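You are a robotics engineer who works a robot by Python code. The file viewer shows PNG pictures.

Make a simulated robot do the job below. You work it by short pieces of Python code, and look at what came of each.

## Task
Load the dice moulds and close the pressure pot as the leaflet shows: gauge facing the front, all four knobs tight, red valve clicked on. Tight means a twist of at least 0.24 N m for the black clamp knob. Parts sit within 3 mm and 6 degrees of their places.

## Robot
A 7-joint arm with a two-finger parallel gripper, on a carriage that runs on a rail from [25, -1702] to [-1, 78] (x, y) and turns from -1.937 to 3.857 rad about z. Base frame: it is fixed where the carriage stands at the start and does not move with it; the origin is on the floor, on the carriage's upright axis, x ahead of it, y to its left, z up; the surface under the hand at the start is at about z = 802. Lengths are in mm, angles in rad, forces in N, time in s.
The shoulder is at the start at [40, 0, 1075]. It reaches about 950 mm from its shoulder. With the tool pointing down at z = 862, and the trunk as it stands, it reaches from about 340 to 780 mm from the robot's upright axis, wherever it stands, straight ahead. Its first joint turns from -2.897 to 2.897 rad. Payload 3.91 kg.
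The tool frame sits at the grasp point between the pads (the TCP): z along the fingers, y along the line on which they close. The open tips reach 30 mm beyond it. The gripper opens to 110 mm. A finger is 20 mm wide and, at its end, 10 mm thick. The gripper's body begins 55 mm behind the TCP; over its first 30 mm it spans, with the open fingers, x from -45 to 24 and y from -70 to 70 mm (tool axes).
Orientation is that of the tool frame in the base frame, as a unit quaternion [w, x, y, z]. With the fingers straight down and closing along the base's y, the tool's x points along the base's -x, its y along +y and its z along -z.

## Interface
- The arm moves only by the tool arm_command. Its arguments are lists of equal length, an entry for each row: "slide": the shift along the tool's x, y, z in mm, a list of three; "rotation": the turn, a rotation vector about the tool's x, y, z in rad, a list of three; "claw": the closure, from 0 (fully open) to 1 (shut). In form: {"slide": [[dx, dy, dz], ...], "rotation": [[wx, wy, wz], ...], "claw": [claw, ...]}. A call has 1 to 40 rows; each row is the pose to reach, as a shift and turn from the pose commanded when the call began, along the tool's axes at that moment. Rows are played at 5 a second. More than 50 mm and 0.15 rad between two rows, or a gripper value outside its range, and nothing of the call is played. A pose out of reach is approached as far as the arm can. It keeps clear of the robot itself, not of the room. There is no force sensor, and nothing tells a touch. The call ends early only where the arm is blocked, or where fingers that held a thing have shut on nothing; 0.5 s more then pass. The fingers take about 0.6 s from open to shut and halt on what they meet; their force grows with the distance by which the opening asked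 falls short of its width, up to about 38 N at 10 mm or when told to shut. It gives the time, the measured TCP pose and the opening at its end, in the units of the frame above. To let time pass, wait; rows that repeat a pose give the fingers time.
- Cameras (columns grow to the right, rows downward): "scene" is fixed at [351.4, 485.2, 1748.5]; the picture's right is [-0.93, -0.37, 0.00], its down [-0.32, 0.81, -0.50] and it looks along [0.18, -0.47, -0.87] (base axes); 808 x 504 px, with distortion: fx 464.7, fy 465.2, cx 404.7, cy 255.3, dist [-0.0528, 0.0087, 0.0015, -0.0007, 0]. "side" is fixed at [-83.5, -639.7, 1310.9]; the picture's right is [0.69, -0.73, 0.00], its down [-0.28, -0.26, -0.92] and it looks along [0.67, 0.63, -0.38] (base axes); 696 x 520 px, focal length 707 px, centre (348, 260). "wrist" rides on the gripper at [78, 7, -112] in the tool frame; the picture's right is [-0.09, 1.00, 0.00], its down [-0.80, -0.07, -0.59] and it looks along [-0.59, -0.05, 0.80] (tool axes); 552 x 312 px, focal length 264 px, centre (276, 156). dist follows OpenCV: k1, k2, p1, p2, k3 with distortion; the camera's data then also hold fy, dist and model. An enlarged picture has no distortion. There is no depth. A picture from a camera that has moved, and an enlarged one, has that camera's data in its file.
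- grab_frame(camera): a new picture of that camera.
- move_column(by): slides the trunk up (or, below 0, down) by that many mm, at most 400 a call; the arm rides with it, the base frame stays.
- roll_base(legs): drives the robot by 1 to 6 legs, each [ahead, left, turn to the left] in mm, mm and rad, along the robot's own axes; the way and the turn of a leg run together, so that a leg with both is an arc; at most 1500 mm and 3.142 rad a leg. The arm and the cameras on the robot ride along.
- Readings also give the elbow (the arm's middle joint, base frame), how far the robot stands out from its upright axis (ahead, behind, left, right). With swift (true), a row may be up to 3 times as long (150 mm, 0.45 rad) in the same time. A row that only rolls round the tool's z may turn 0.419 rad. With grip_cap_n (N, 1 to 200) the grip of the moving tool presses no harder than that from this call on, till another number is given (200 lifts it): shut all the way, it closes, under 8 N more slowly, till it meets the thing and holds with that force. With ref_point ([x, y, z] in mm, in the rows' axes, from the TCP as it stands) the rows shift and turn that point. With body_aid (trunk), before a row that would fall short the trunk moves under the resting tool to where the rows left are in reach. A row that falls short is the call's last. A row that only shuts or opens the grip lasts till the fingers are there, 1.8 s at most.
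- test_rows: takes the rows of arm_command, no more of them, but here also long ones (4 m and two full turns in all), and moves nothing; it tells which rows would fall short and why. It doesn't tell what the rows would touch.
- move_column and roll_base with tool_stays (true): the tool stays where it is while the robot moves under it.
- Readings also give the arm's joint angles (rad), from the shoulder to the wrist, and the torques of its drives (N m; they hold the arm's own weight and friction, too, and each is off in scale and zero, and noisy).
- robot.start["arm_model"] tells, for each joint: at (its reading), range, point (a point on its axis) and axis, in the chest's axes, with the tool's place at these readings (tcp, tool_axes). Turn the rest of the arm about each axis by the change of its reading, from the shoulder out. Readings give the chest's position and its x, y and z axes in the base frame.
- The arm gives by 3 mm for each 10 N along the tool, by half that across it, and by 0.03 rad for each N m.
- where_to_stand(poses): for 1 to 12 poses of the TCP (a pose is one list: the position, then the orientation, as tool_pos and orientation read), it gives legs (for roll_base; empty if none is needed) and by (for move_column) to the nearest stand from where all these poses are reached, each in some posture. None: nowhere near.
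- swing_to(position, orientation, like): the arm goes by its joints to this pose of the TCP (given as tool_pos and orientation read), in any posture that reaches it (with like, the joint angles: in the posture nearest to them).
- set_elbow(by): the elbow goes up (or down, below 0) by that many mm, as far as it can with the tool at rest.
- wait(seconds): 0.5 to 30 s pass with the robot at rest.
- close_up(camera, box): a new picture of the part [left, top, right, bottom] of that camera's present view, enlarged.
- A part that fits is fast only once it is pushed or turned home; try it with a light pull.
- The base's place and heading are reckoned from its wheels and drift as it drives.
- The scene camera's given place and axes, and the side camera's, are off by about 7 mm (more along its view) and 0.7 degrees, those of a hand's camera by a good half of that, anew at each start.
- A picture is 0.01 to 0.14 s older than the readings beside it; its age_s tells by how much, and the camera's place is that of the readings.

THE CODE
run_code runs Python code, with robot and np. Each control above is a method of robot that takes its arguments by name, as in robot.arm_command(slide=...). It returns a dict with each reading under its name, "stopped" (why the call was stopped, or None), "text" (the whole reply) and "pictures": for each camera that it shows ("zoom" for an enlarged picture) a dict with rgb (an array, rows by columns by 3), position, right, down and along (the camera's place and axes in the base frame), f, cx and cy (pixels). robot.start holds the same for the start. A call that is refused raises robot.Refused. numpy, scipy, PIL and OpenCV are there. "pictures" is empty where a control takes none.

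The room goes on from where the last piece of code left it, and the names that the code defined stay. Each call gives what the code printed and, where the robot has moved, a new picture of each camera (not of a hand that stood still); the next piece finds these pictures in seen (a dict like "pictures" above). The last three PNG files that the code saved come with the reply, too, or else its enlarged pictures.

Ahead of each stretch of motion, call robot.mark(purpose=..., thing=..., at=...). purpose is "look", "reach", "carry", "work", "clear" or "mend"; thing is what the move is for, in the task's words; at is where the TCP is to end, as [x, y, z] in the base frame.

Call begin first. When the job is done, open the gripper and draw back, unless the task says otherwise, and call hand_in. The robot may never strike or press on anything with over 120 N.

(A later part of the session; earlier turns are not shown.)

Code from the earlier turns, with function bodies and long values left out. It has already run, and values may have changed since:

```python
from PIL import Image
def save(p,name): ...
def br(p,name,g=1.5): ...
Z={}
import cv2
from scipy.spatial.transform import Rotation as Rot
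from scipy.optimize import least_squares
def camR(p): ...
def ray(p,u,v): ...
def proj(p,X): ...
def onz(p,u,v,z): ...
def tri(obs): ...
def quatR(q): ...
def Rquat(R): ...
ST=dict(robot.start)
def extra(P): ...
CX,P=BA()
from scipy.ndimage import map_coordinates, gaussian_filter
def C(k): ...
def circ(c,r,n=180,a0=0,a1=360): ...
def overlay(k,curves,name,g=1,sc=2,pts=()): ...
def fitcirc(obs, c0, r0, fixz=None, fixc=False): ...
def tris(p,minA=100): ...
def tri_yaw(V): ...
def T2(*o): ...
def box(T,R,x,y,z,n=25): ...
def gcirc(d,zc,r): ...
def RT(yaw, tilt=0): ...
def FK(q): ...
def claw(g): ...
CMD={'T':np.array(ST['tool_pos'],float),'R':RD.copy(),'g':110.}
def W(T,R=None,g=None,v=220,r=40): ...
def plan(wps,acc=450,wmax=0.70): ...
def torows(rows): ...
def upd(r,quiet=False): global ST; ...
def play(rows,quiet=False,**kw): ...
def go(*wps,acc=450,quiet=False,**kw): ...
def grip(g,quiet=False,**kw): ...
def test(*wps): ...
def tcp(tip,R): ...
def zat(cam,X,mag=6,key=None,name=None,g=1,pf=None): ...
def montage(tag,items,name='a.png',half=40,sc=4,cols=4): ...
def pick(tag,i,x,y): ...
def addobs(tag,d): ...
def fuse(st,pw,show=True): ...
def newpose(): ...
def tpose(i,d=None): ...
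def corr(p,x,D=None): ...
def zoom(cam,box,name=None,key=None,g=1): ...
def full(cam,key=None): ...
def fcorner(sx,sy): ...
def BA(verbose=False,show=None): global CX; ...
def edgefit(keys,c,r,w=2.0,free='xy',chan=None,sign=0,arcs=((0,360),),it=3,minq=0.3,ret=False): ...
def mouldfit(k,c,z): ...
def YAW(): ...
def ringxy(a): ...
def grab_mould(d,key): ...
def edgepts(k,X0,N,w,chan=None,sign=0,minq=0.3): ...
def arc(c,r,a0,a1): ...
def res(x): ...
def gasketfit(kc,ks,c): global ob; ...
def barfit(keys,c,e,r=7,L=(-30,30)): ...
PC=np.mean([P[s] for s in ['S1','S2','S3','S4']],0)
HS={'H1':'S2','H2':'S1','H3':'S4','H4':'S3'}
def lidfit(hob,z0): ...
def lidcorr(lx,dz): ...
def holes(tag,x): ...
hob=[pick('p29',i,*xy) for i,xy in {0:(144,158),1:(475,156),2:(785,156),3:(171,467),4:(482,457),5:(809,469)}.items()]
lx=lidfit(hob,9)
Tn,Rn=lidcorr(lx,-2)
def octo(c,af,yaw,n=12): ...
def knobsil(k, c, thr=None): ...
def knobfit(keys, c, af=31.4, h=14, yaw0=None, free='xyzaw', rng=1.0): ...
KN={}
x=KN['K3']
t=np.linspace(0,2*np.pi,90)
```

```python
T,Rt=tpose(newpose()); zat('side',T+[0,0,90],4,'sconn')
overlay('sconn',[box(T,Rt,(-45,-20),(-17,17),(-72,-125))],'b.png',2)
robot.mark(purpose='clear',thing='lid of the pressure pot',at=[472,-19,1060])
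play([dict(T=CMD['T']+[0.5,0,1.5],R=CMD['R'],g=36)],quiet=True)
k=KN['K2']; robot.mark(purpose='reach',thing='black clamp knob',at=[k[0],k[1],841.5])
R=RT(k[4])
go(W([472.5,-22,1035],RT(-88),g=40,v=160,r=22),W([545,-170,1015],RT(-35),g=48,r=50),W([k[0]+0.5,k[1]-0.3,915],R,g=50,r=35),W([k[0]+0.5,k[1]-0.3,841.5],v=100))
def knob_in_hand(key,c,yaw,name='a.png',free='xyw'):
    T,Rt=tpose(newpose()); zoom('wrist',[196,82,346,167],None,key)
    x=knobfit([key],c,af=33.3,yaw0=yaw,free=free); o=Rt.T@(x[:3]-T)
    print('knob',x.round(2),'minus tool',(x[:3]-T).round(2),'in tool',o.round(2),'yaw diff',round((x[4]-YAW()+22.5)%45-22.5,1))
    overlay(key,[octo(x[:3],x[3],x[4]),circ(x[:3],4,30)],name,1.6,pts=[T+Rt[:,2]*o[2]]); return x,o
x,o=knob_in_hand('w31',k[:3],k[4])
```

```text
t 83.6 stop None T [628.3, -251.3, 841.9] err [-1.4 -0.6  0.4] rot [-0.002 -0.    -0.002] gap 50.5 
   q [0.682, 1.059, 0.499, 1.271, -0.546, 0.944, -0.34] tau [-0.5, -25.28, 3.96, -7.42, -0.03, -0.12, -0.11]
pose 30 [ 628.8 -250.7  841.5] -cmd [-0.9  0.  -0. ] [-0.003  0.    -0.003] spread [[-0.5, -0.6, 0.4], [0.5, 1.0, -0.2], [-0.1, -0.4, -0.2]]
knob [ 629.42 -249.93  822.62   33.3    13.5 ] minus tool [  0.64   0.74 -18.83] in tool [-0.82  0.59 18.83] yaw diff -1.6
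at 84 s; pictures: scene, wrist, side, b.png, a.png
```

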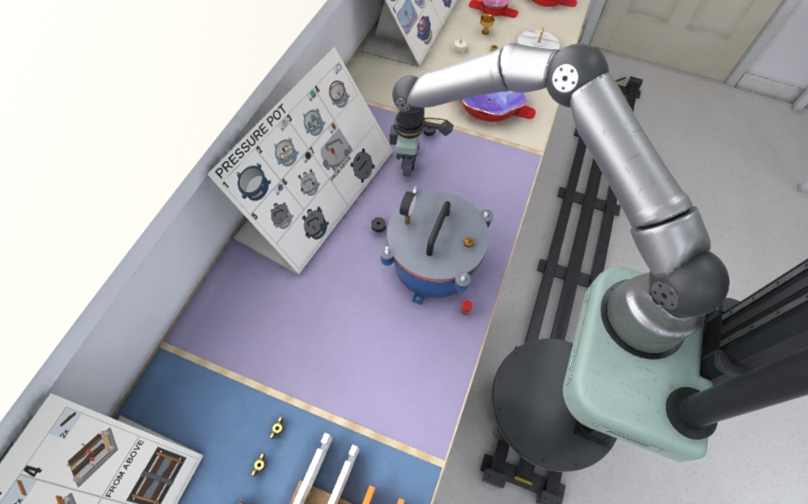

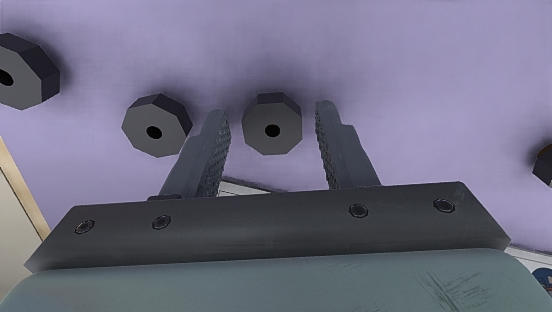

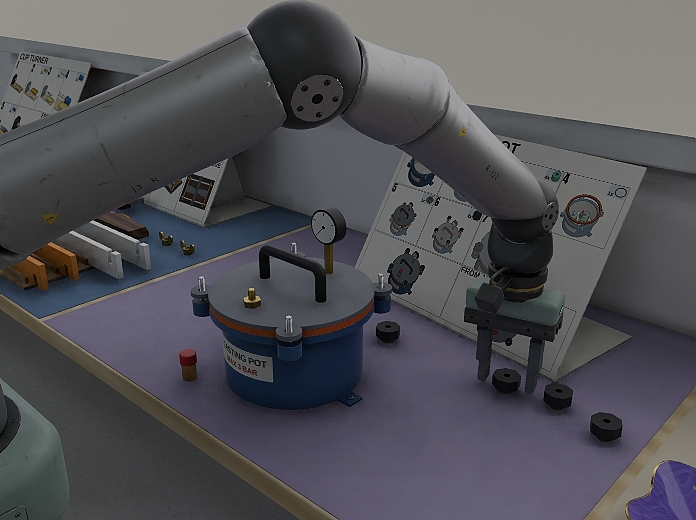

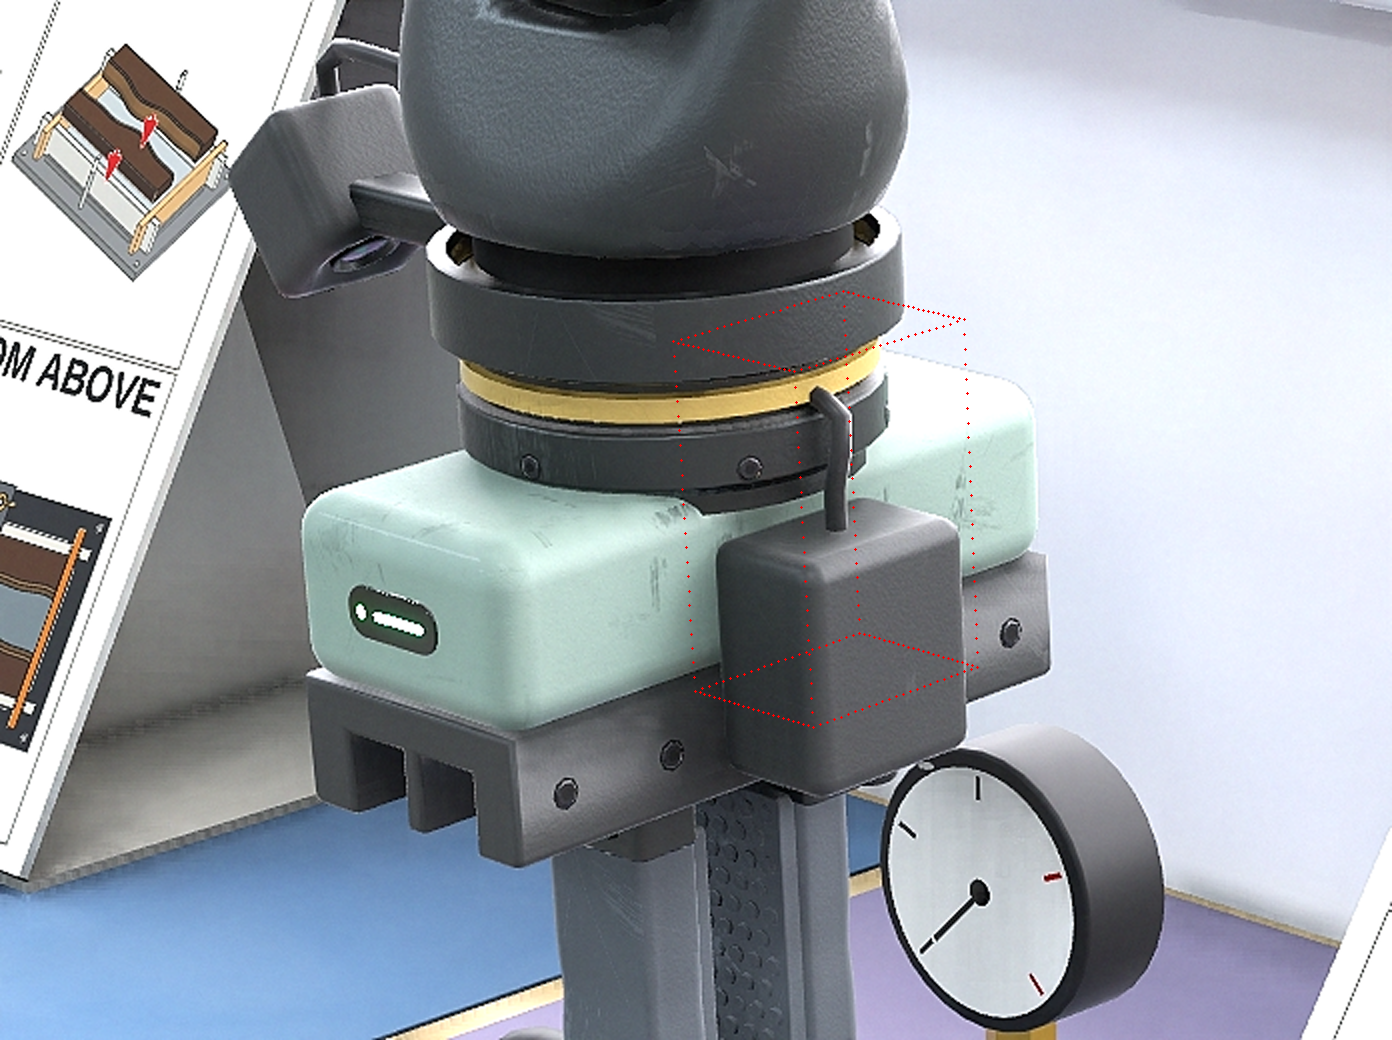

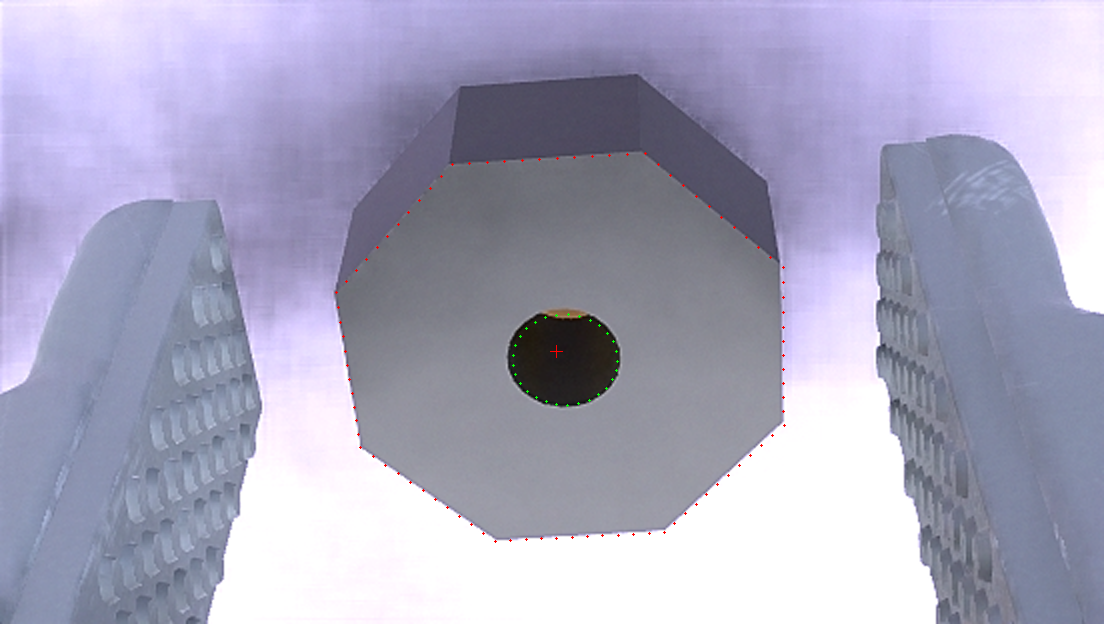

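```python
def knobref(keys,x,w=1.3,free='xyzw',faces=range(8),hole=True):
    x=np.array(x,float); x[3]=33.26; idx=['xyzaw'.index(f) for f in free]
    for it in range(3):
        ob=[];t=np.linspace(-0.75,0.75,10)
        for k in keys:
            for f in faces:
                a=np.radians(x[4]+45*f); n=np.array([np.cos(a),np.sin(a),0]); tt=np.array([-n[1],n[0],0])
                try: o,d=edgepts(k,x[:3]+n*x[3]/2+np.outer(t,tt)*6.9,np.tile(n,(10,1)),w)
                except Exception: continue
                if len(d): ob.append((f,o,d))
            if hole:
                X,N=arc(x[:3],4.25,0,360); o,d=edgepts(k,X[::8],N[::8],w); ob.append((-1,o,d))
        def res(u):
            xx=x.copy(); xx[idx]=u; r=[]
            for f,o,d in ob:
                Y=(o+d*((xx[2]-o[2])/d[:,2])[:,None])[:,:2]-xx[:2]; a=np.radians(xx[4]+45*f)
                r+=list(np.linalg.norm(Y,axis=1)-4.25 if f<0 else Y@[np.cos(a),np.sin(a)]-xx[3]/2)
            return r
        s=least_squares(res,x[idx],loss='cauchy',f_scale=0.15); x[idx]=s.x; w=max(0.6,w*0.7)
    return x,float(np.median(abs(s.fun)))
import warnings; warnings.filterwarnings('ignore')
def knob_in_hand(key,c,yaw,name='a.png',free='xyzw',coarse=True):
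    T,Rt=tpose(newpose()); zoom('wrist',[196,82,346,167],None,key)
    x=knobfit([key],c,af=33.26,yaw0=yaw,free='xyw') if coarse else np.r_[c,33.26,yaw]
    x,m=knobref([key],x,free=free); o=Rt.T@(x[:3]-T)
    yh=np.degrees(np.arctan2(-Rt[0,1],Rt[1,1]))
    print('knob',x.round(2),'med',round(m,2),'minus tool',(x[:3]-T).round(2),'in tool',o.round(2),'yaw diff',round((x[4]-yh+22.5)%45-22.5,1))
    if name: overlay(key,[octo(x[:3],x[3],x[4]),circ(x[:3],4.25,30)],name,1.6,sc=1.5,pts=[T+Rt[:,2]*o[2]])
    return x,o
x,o=knob_in_hand('w31',k[:3],k[4],None)
T,Rt=tpose(newpose()); d=Rt@np.array([o[0],o[1],0]); d[2]=0
T=CMD['T']+d
play([dict(T=T,R=CMD['R'],g=44),dict(T=T,R=CMD['R'],g=20)])
x,o=knob_in_hand('w32',k[:3],k[4],'b.png'); KO=o
S=P['S1']; R=RT(148); G=np.r_[S[:2],S[2]+20+5]-R@KO
robot.mark(purpose='carry',thing='black clamp knob',at=list(G-[0,0,7]))
test(W([520,-230,950],RT(75)),W(G,R))
go(W(CMD['T']+[-5,0,45],RT(17),v=120,r=30),W([480,-205,990],RT(90),r=50),W(G+[0,0,16],R,r=12),W(G,v=50))
T,Rt=tpose(newpose())
x,o=knob_in_hand('w33',T+Rt@KO,148,'b.png',coarse=False)
zat('side',S+[0,0,10],6,'s33','a.png',1.6); zat('scene',S+[0,0,10],6,'c33','c.png')
```

```text
knob [ 629.29 -250.02  822.7    33.26   14.13] med 0.02 minus tool [  0.51   0.65 -18.76] in tool [-0.68  0.54 18.76] yaw diff -0.8
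t 84.6 stop None T [630.8, -251.0, 843.1] err [ 0.6 -1.   1.6] rot [-0.002 -0.    -0.002] gap 32.4 
   q [0.681, 1.063, 0.499, 1.265, -0.546, 0.946, -0.34] tau [-0.66, -24.81, 3.75, -7.66, 0.03, -0.06, -0.1]
pose 31 [ 630.1 -250.8  841.7] -cmd [-0.2 -0.8  0.2] [-0.003  0.001 -0.003] spread [[0.7, -0.2, 1.4], [-0.3, 0.8, -0.1], [-0.4, -0.6, -1.3]]
knob [ 629.75 -250.93  823.21   33.26   14.47] med 0.04 minus tool [ -0.31  -0.11 -18.51] in tool [ 0.3   0.02 18.51] yaw diff -0.4
every row is in reach
t 89.0 stop None T [392.9, -98.9, 985.6] err [-0.1  1.6  0.3] rot [-0.003  0.003  0.002] gap 32.4 
   q [1.41, 0.578, 1.374, 2.258, -0.745, 0.913, -2.143] tau [-0.07, -10.31, 5.63, -6.95, 0.05, 0.05, -0.04]
pose 32 [393.  -99.  984.8] -cmd [ 0.   1.6 -0.5] [-0.002  0.003  0.003] spread [[-0.1, 0.1, 0.8], [0.1, 0.6, -0.1], [0.0, -0.6, -0.7]]
knob [393.21 -99.2  966.38  33.26 147.44] med 0.03 minus tool [  0.22  -0.24 -18.45] in tool [ 0.35  0.03 18.45] yaw diff -0.7
at 89 s; pictures: scene, wrist, side, b.png, a.png, c.png
```

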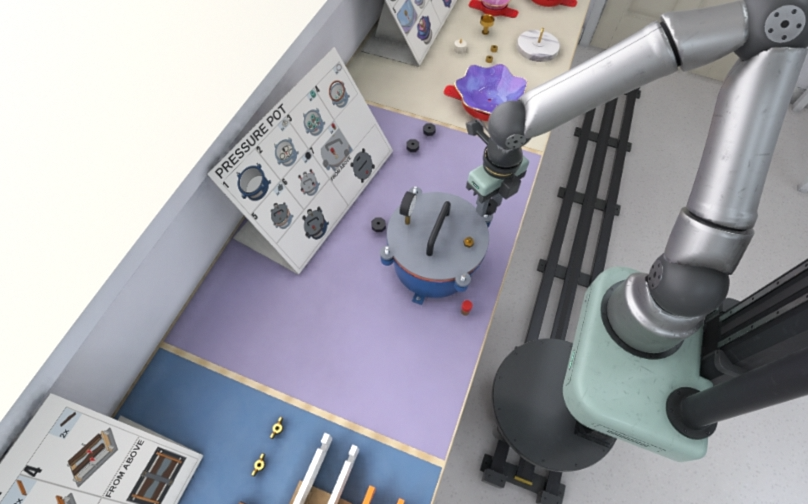

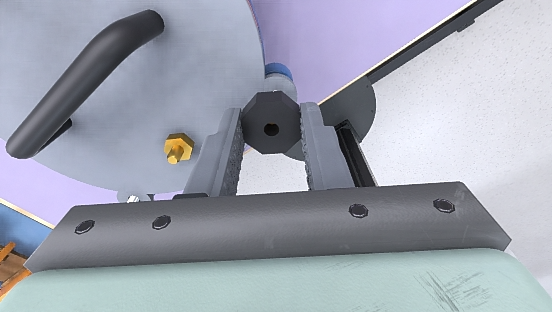

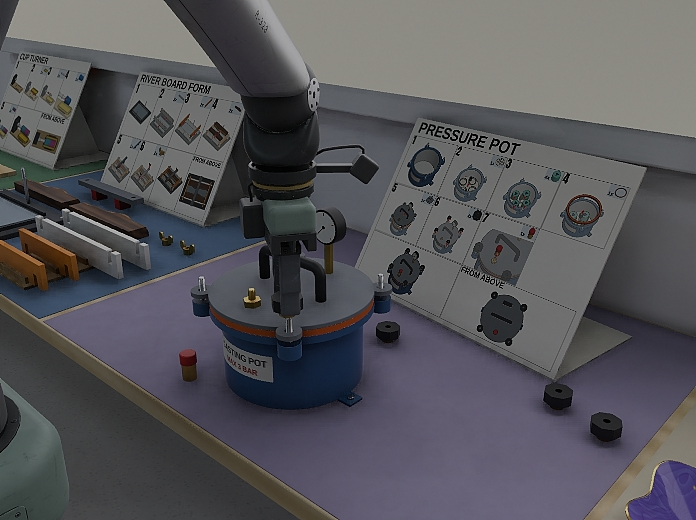

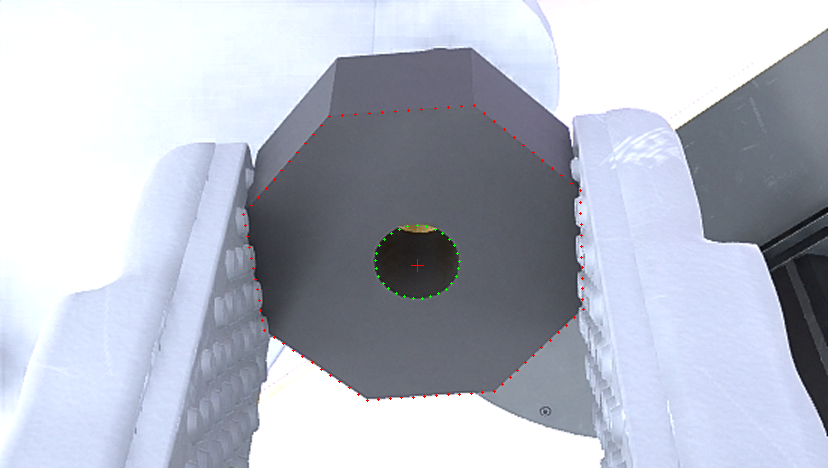

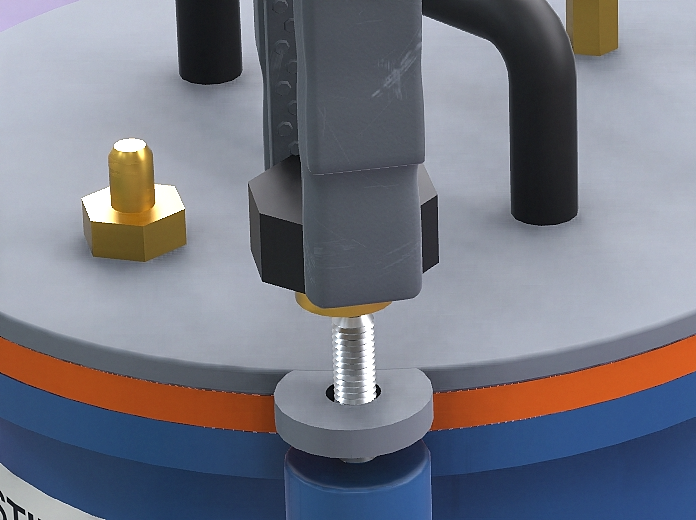

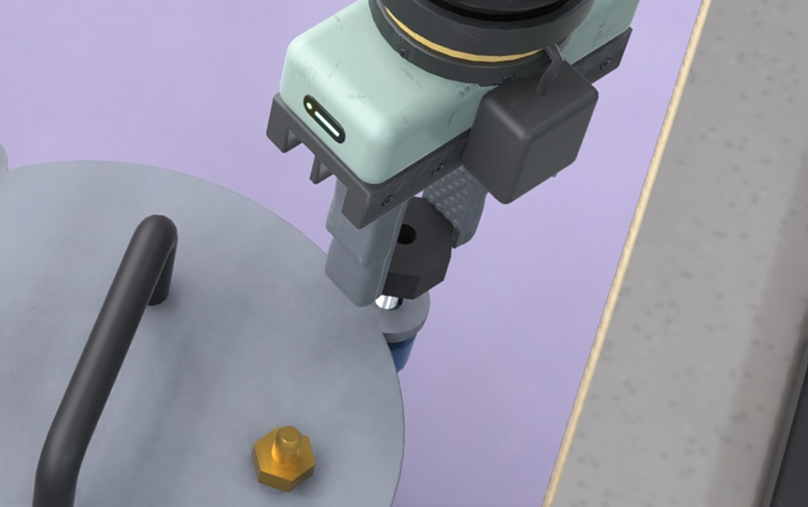

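```python
cv=[octo(x[:3],x[3],x[4]),octo(x[:3]-[0,0,14],x[3],x[4]),circ(x[:3]-[0,0,20],11,60),circ(x[:3],4.25,20)]
def crop_overlay(k,cv,c,name,half=110,sc=4,g=1.5):
    overlay(k,cv,'tmp.png',g,sc=sc); u,v=proj(C(k),c)*sc
    im=Image.open('tmp.png').crop((int(u-half*sc),int(v-half*sc),int(u+half*sc),int(v+half*sc))); import os; os.remove('tmp.png'); im.save(name)
crop_overlay('s33',cv,x[:3]-[0,0,12],'a.png',130,3); crop_overlay('c33',cv,x[:3]-[0,0,12],'b.png',80,5)
print(ST['text'])
```

```text
time: 89.0
tool_pos: [392.9, -98.9, 985.6]
orientation: [0.002, 0.962, -0.275, -0.001]
finger_gap: 32.4
joint angles: [1.41, 0.578, 1.374, 2.258, -0.745, 0.913, -2.143]
joint torques: [-0.07, -10.31, 5.63, -6.95, 0.05, 0.05, -0.04]
elbow: [111.1, -204.2, 1391.9]
joints allow a turn about the tool's z of: [5.76, -1.222]
trunk travel left (down, up): [-520.0, 70.0]
robot x, y, heading: [-0.9, -2.5, -0.0]
stands out: [482.0, 209.0, 290.0, 1913.0]
chest position: [-0.2, -0.3, 1074.0]
chest axes: [[1.0, 0.0, -0.0001], [0.0, 1.0, 0.0], [0.0001, 0.0, 1.0]]
at 89 s; pictures: a.png, b.png
```

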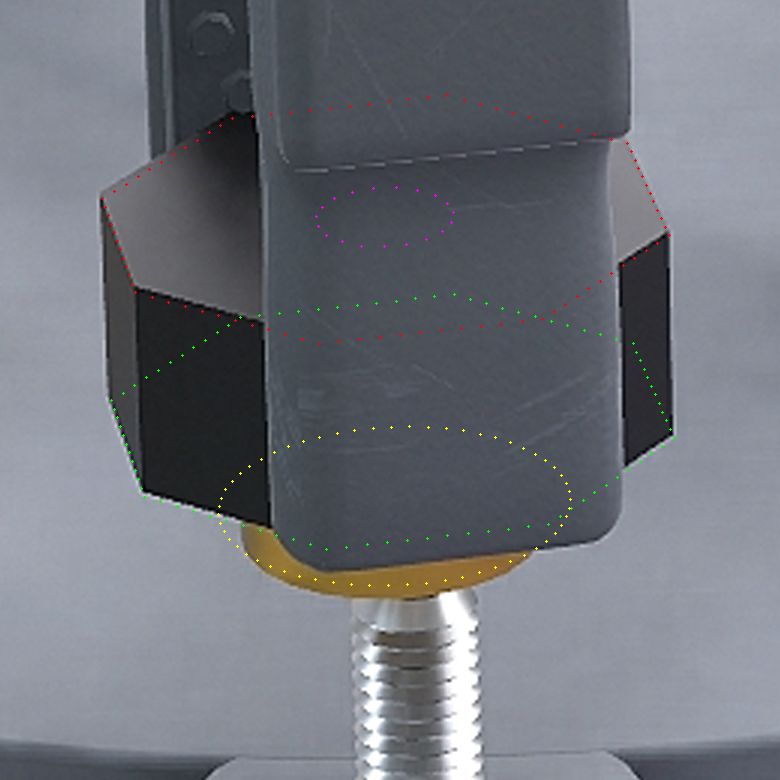

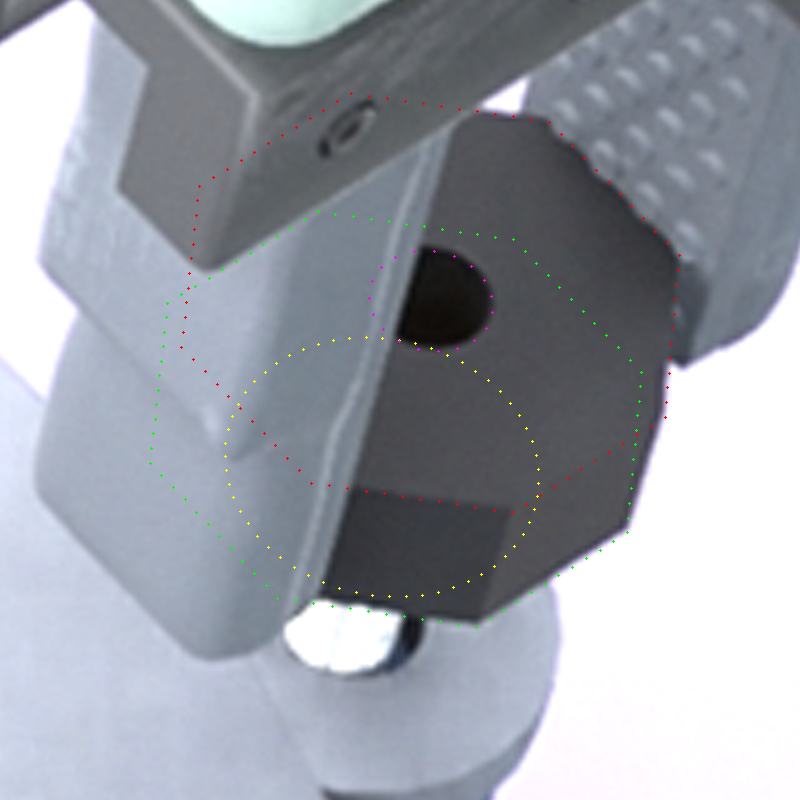

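```python
KH=21.3
def kz(T): return T[2]-KO[2]-KH
R=RT(188); G=np.r_[S[0],S[1]-1.4,S[2]+KH]-R@KO
go(W(G+[0,0,1.5],R,v=30,r=0))
T,Rt=tpose(newpose()); print(T+Rt@KO,kz(T))
e=(T+Rt@KO-S)[:2]; print(e)
if np.linalg.norm(e)<1.2:
    go(W(G+[-e[0]*0.7,-e[1]*0.7,-4],v=10))
    T,Rt=tpose(newpose()); print(T+Rt@KO,kz(T))
x,o=knob_in_hand('w34',T+Rt@KO,188,None,coarse=False)
zat('side',S+[0,0,10],6,'s34','a.png',1.6)
```

```text
t 90.6 stop None T [393.3, -102.5, 983.0] err [ 0.4 -0.4 -0.1] rot [-0.004 -0.    -0.004] gap 32.4 
   q [1.449, 0.733, 1.478, 2.26, -0.899, 1.026, -2.702] tau [-0.15, -10.18, 6.86, -5.9, -0.1, -0.02, -0.12]
pose 33 [ 393.4 -102.2  982.8] -cmd [ 0.5 -0.1 -0.3] [-0.004  0.    -0.003] spread [[-0.1, -0.3, 0.2], [0.5, 1.1, 0.8], [-0.5, -0.9, -0.9]]
[ 393.653 -102.302  964.338] 943.037860161042
[ 0.456 -1.606]
knob [ 393.7  -102.28  964.42   33.26  187.11] med 0.03 minus tool [  0.35  -0.03 -18.43] in tool [ 0.36  0.01 18.43] yaw diff -0.7
at 91 s; pictures: scene, wrist, side, a.png
```

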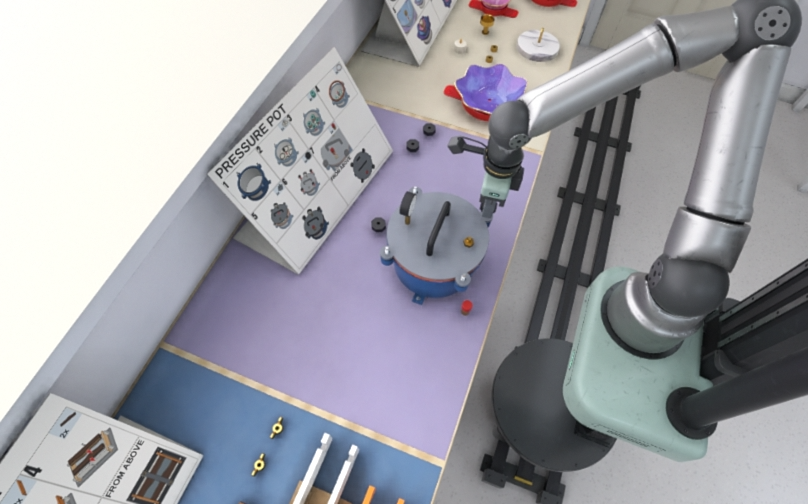

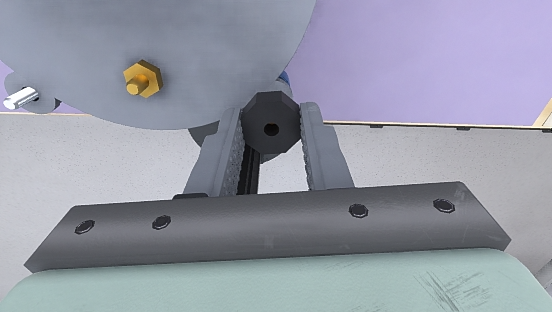

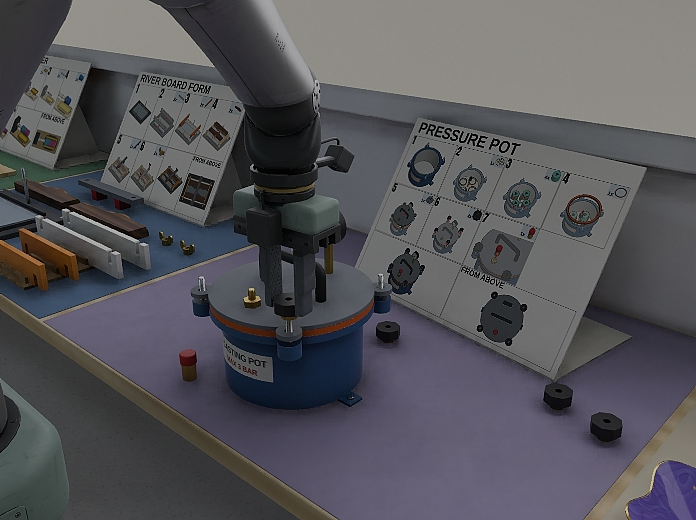

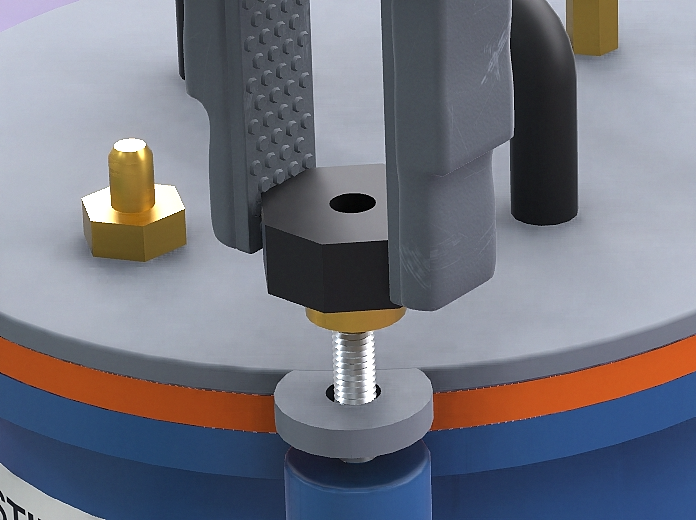

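```python
G=np.r_[S[0]-0.2,S[1]-0.5,S[2]+KH]-R@KO
go(W(G+[0,0,0.8],v=10,r=0.2),W(G+[0,0,-4],v=10))
T,Rt=tpose(newpose()); print(T+Rt@KO,kz(T))
x,o=knob_in_hand('w35',T+Rt@KO,188,None,coarse=False)
zat('side',S+[0,0,10],6,'s35','a.png',1.6)
```

```text
t 91.8 stop None T [391.9, -101.1, 978.0] err [-0.8  0.1  0.4] rot [-0.004  0.002 -0.004] gap 32.4 
   q [1.436, 0.737, 1.463, 2.267, -0.911, 1.014, -2.69] tau [-0.87, -10.91, 5.9, -5.64, -0.08, -0.16, -0.15]
pose 34 [ 392.5 -101.2  977.3] -cmd [-0.2  0.  -0.3] [-0.004  0.001 -0.003] spread [[-0.6, 0.1, 0.7], [0.4, -0.1, 0.0], [0.2, 0.0, -0.8]]
[ 392.751 -101.246  958.749] 937.4490717747318
knob [ 392.81 -101.23  958.85   33.26  187.12] med 0.02 minus tool [  0.34  -0.03 -18.41] in tool [ 0.36  0.01 18.41] yaw diff -0.7
at 92 s; pictures: scene, wrist, side, a.png
```

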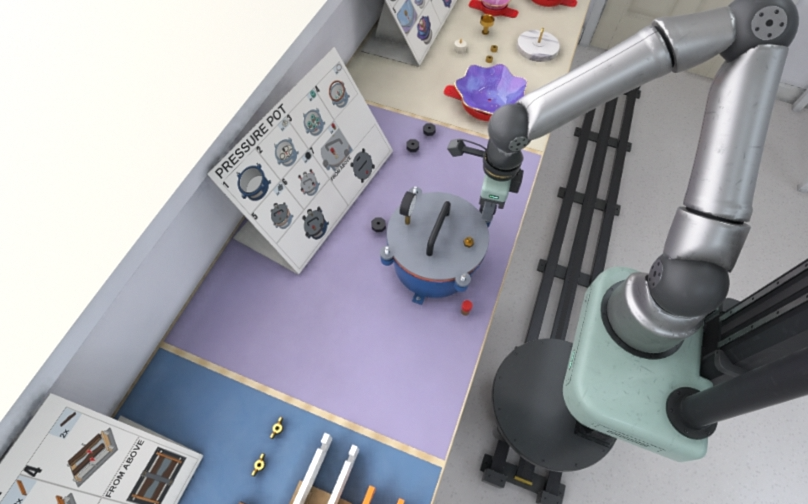

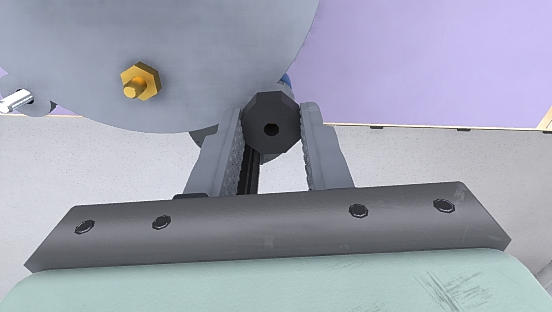

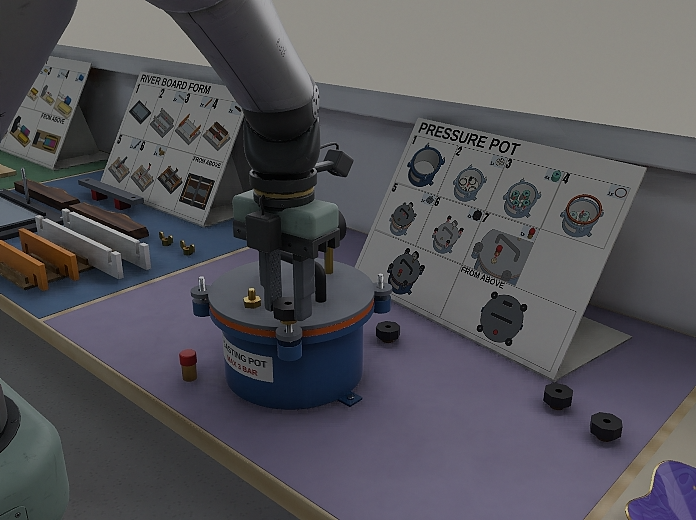

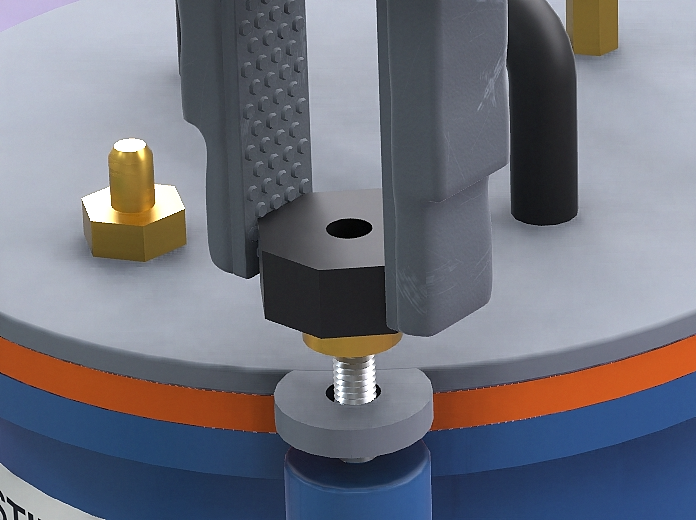

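```python
for i in range(3):
    go(W([S[0]-0.2,S[1]-0.3,CMD['T'][2]-4.5],v=15))
    T,Rt=tpose(newpose()); print(T+Rt@KO,kz(T))
    if T[2]-CMD['T'][2]>1.6: break
x,o=knob_in_hand('w36',T+Rt@KO,188,None,coarse=False)
zat('side',S+[0,0,10],6,'s36','a.png',1.6)
```

```text
t 92.6 stop None T [392.8, -102.0, 972.3] err [-0.2 -1.  -0.8] rot [-0.004 -0.    -0.004] gap 32.4 
   q [1.431, 0.74, 1.449, 2.274, -0.923, 1.002, -2.683] tau [-1.0, -11.51, 6.59, -6.12, 0.07, 0.03, -0.1]
pose 35 [ 392.2 -101.4  972.2] -cmd [-0.8 -0.4 -0.9] [-0.004 -0.001 -0.004] spread [[0.6, -0.6, 0.1], [-0.0, 1.0, 0.7], [-0.6, -0.5, -0.8]]
[ 392.49  -101.491  953.686] 932.3861890488763
t 93.3 stop None T [392.8, -100.6, 969.8] err [-0.2  0.4  1.2] rot [-0.002 -0.002 -0.006] gap 32.4 
   q [1.422, 0.744, 1.438, 2.276, -0.932, 0.995, -2.677] tau [-1.97, -9.62, 5.63, -3.97, 0.53, -0.21, -0.09]
pose 36 [ 392.7 -100.7  969. ] -cmd [-0.3  0.3  0.4] [-0.003 -0.002 -0.004] spread [[0.1, 0.1, 0.8], [0.5, 0.7, 0.3], [-0.6, -0.8, -1.1]]
[ 392.988 -100.753  950.502] 929.2011986604091
t 93.9 stop None T [392.8, -100.6, 969.8] err [-0.2  0.4  5.7] rot [-0.002 -0.002 -0.006] gap 32.3 
   q [1.419, 0.744, 1.435, 2.274, -0.934, 0.995, -2.676] tau [-2.08, -8.3, 3.71, -2.04, 0.19, -0.49, -0.06]
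pose 37 [ 393.  -100.7  969.9] -cmd [0.  0.3 5.8] [-0.004 -0.002 -0.005] spread [[-0.2, 0.1, -0.1], [0.1, 0.6, -0.6], [0.1, -0.8, 0.7]]
[ 393.38  -100.794  951.371] 930.0703110880233
knob [ 393.37 -100.79  951.17   33.26  187.15] med 0.02 minus tool [  0.33  -0.05 -18.71] in tool [ 0.3   0.02 18.71] yaw diff -0.6
at 94 s; pictures: scene, wrist, side, a.png
```

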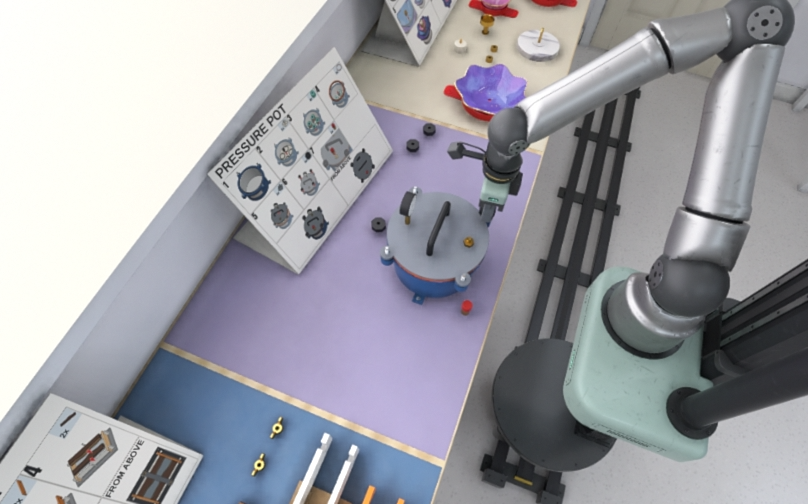

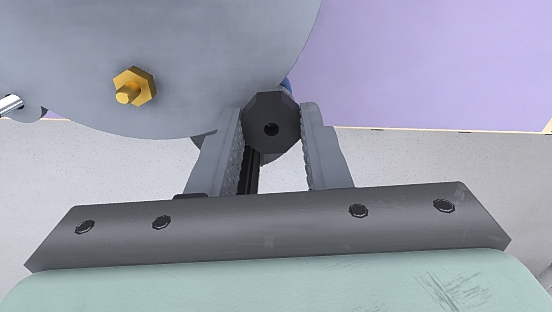

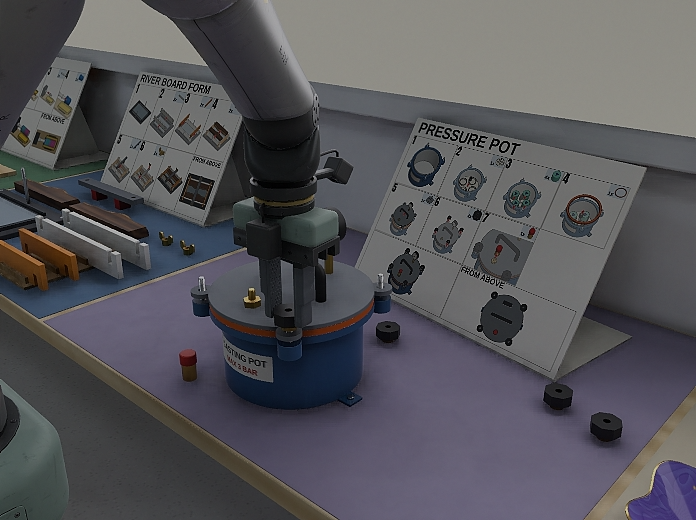

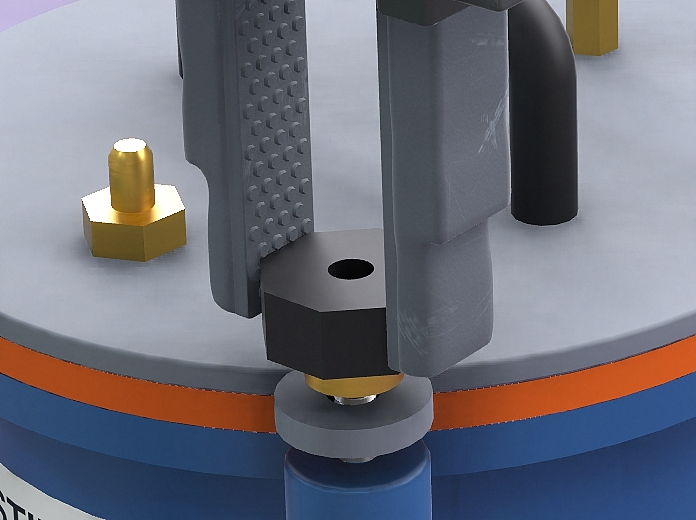

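```python
def roll(deg,dz=0,g=None,step=0.40,quiet=False,**kw):
    # deg>0: clockwise seen from above (about +z of the tool)
    a=np.radians(deg); rows=[]; T=CMD['T']+[0,0,dz]; g=CMD['g'] if g is None else g
    if abs(a)>0.6:
        n=int(np.ceil((abs(a)-0.28)/step)); A=np.sign(a)*np.r_[0.14+np.linspace(0,abs(a)-0.28,n+1),abs(a)]
    else: A=np.linspace(0,a,int(np.ceil(abs(a)/0.14))+1)[1:]
    for b in A: rows.append(dict(T=T,R=CMD['R']@Rot.from_rotvec([0,0,b]).as_matrix(),g=g,rv=[0,0,b]))
    return play(rows,quiet,**kw)
def knobz(S,z0,yaw,cam='side',name='a.png',key='kz'):
    zat(cam,S+[0,0,5],6,key)
    x=knobfit([key],[S[0],S[1],z0],af=33.26,yaw0=yaw,free='zw')
    x,m=knobref([key],x,free='zw',w=1.5); print(cam,'knob top',x[2].round(2),'yaw',(x[4]%45).round(1),'med',round(m,2))
    if name: crop_overlay(key,[octo(x[:3],x[3],x[4]),circ(x[:3]-[0,0,KH],10,40),circ([S[0],S[1],925],15,50),circ(x[:3],4.25,20)],x[:3]-[0,0,14],name,130 if cam=='side' else 80,3 if cam=='side' else 5)
    return x
x0=knobz(S,951,187,name='b.png')
robot.mark(purpose='work',thing='black clamp knob',at=[S[0],S[1],965])
roll(180,dz=2.5)
T,Rt=tpose(newpose()); print(T+Rt@KO)
x1=knobz(S,(T+Rt@KO)[2],7)
x,o=knob_in_hand('w38',T+Rt@KO,7,None,coarse=False)
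```

```text
side knob top 950.43 yaw 7.4 med 0.08
t 96.3 stop None T [393.6, -100.8, 967.9] err [0.6 0.2 1.3] rot [-0.     0.004 -0.002] gap 32.3 
   q [0.951, 0.29, 0.747, 2.271, -0.316, 0.681, -0.115] tau [-2.02, -8.59, 2.43, -4.62, 0.42, 0.02, -0.05]
pose 38 [ 393.6 -100.8  968.7] -cmd [0.7 0.2 2.1] [-0.001  0.003 -0.001] spread [[-0.0, 0.0, -0.8], [-0.1, 0.5, -0.7], [0.2, -0.6, 1.5]]
[ 393.299 -100.859  950.183]
side knob top 949.81 yaw 7.7 med 0.09
knob [ 393.32 -100.88  949.93   33.26    7.48] med 0.03 minus tool [ -0.33  -0.05 -18.76] in tool [ 0.29 -0.   18.76] yaw diff -0.5
at 96 s; pictures: scene, wrist, side, b.png, a.png
```

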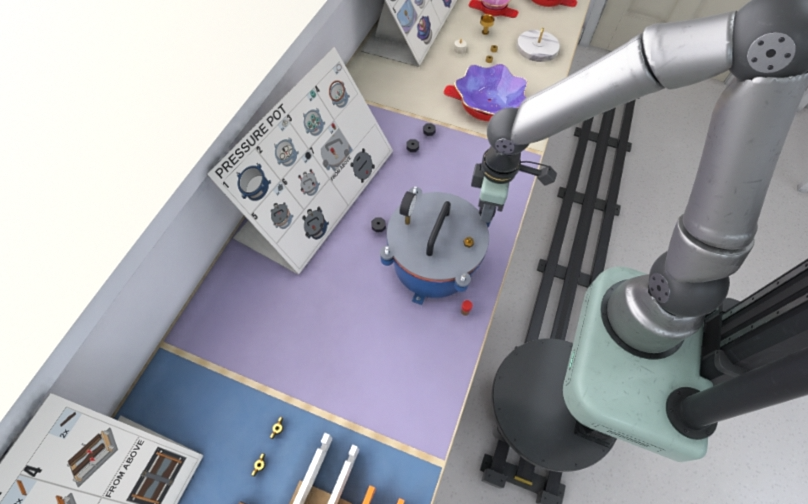

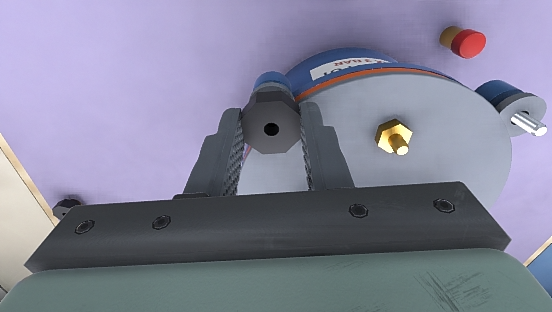

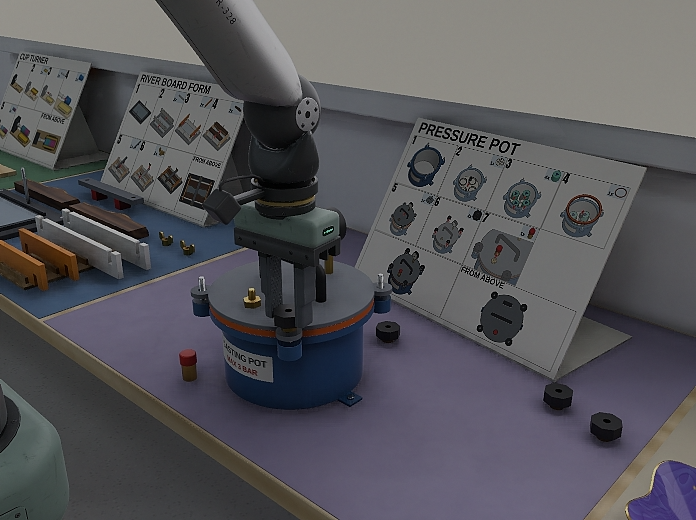

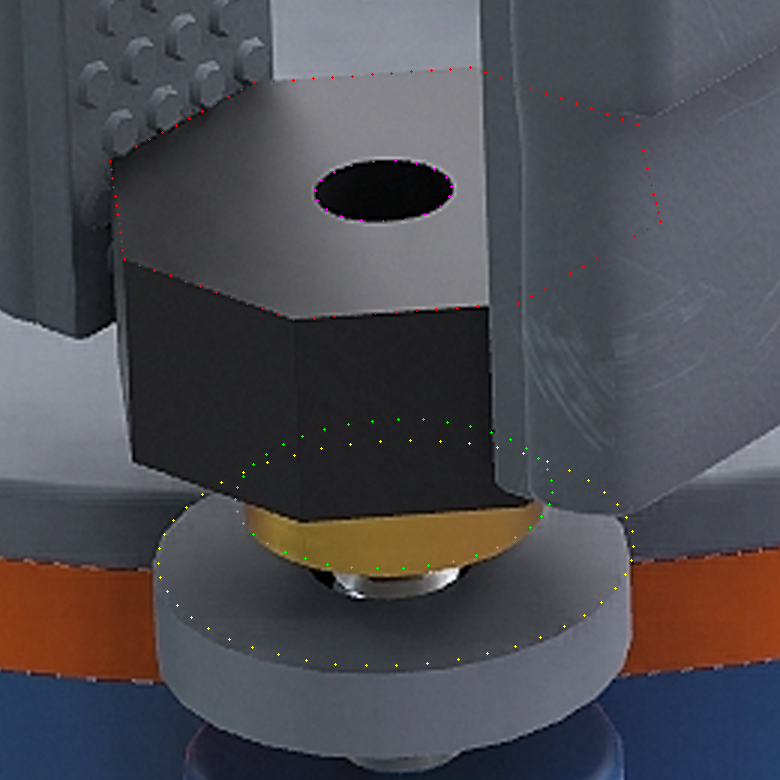

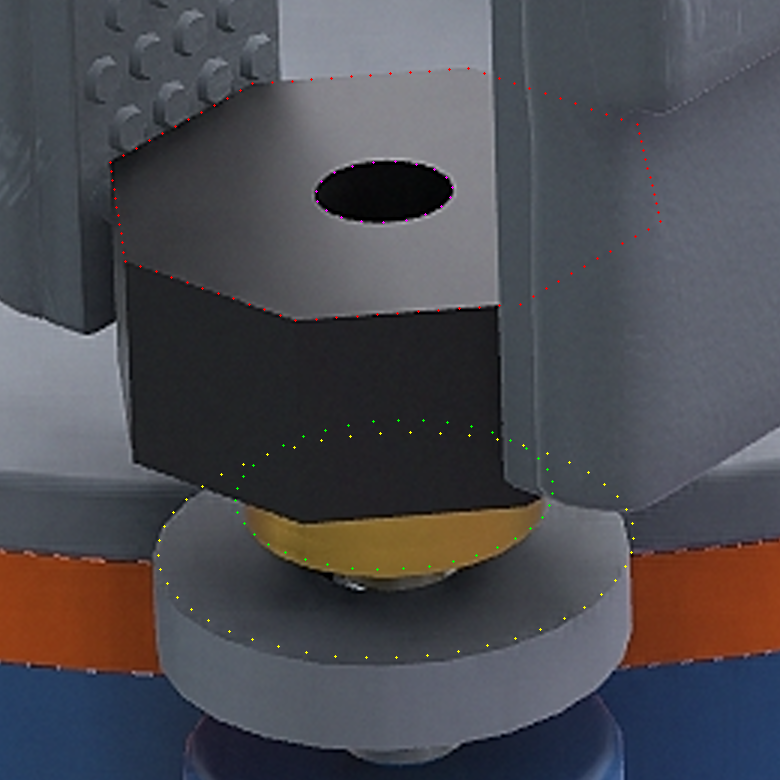

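```python
print([l for l in ST['text'].split('\n') if 'allow' in l])
def testroll(deg):
    A=np.radians(np.linspace(0,deg,17)[1:]); print(deg,robot.test_rows(slide=[[0,0,0]]*16,rotation=[[0,0,float(a)] for a in A],claw=[claw(CMD['g'])]*16)['text'])
for d in (180,195,210): testroll(d)
```

```text
["joints allow a turn about the tool's z of: [3.491, -3.665]"]
180 every row is in reach
195 every row is in reach
210 every row is in reach
at 96 s; pictures: scene, wrist, side
```

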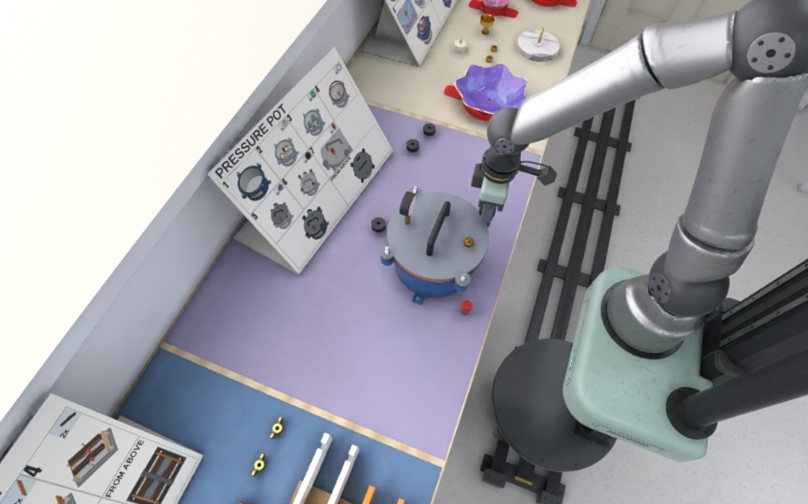

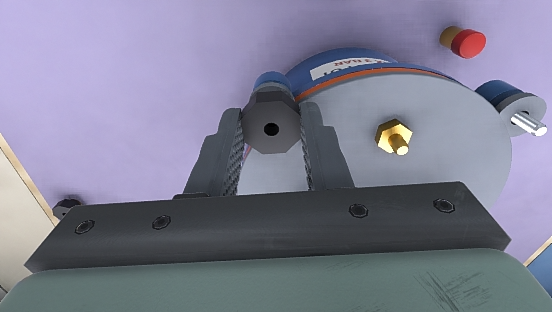

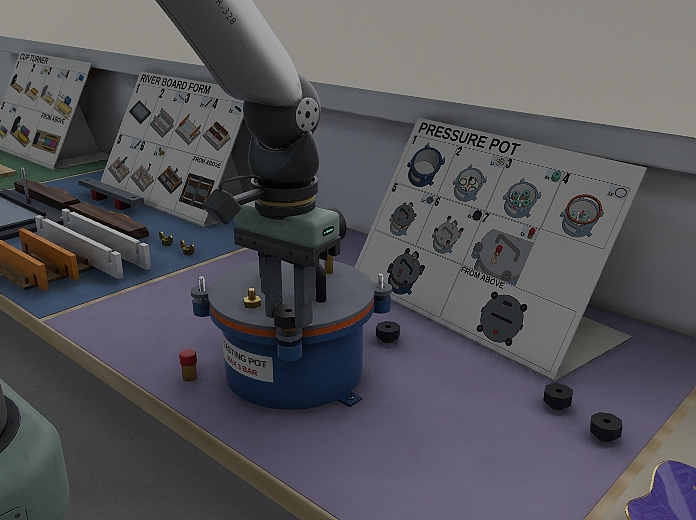

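```python
roll(190,dz=0); TURN=370
x1=knobz(S,949.1,YAW(),name=None)
grip(48,quiet=True)
roll(-360)
T,Rt=tpose(newpose())
x,o=knob_in_hand('w39',[S[0],S[1],949.2],YAW(),'b.png')
x1=knobz(S,949.1,YAW())
print([l for l in ST['text'].split('\n') if 'allow' in l])
```

```text
t 98.6 stop None T [393.0, -102.2, 968.1] err [ 0.  -1.2  1.5] rot [-0.002 -0.002  0.003] gap 32.3 
   q [0.375, 0.222, 0.105, 2.276, -0.04, 0.644, 2.934] tau [-0.55, -10.85, -0.46, -5.86, -0.12, -0.06, -0.08]
pose 39 [ 392.9 -101.5  968.5] -cmd [-0.1 -0.5  1.9] [-0.002 -0.002  0.002] spread [[0.1, -0.7, -0.4], [-0.3, 0.3, -0.4], [0.2, 0.4, 0.8]]
side knob top 949.15 yaw 42.8 med 0.06
t 103.2 stop None T [392.1, -99.9, 964.8] err [-0.9  1.1 -1.8] rot [-0.006 -0.002  0.003] gap 48.2 
   q [1.401, 0.698, 1.398, 2.279, -0.897, 0.949, -2.536] tau [-0.69, -11.52, 5.62, -5.86, 0.09, -0.15, -0.04]
pose 40 [392.3 -98.9 965.7] -cmd [-0.7  2.1 -0.9] [-0.005 -0.001  0.003] spread [[-0.2, -1.0, -0.9], [0.6, 0.7, -0.1], [-0.3, 0.3, 1.0]]
knob [ 392.96 -100.59  948.77   33.26  177.58] med 0.02 minus tool [  0.63  -1.72 -16.93] in tool [ 0.67  1.62 16.94] yaw diff -0.6
side knob top 949.17 yaw 43.0 med 0.06
["joints allow a turn about the tool's z of: [6.283, -0.698]"]
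at 103 s; pictures: scene, wrist, side, b.png, a.png
```

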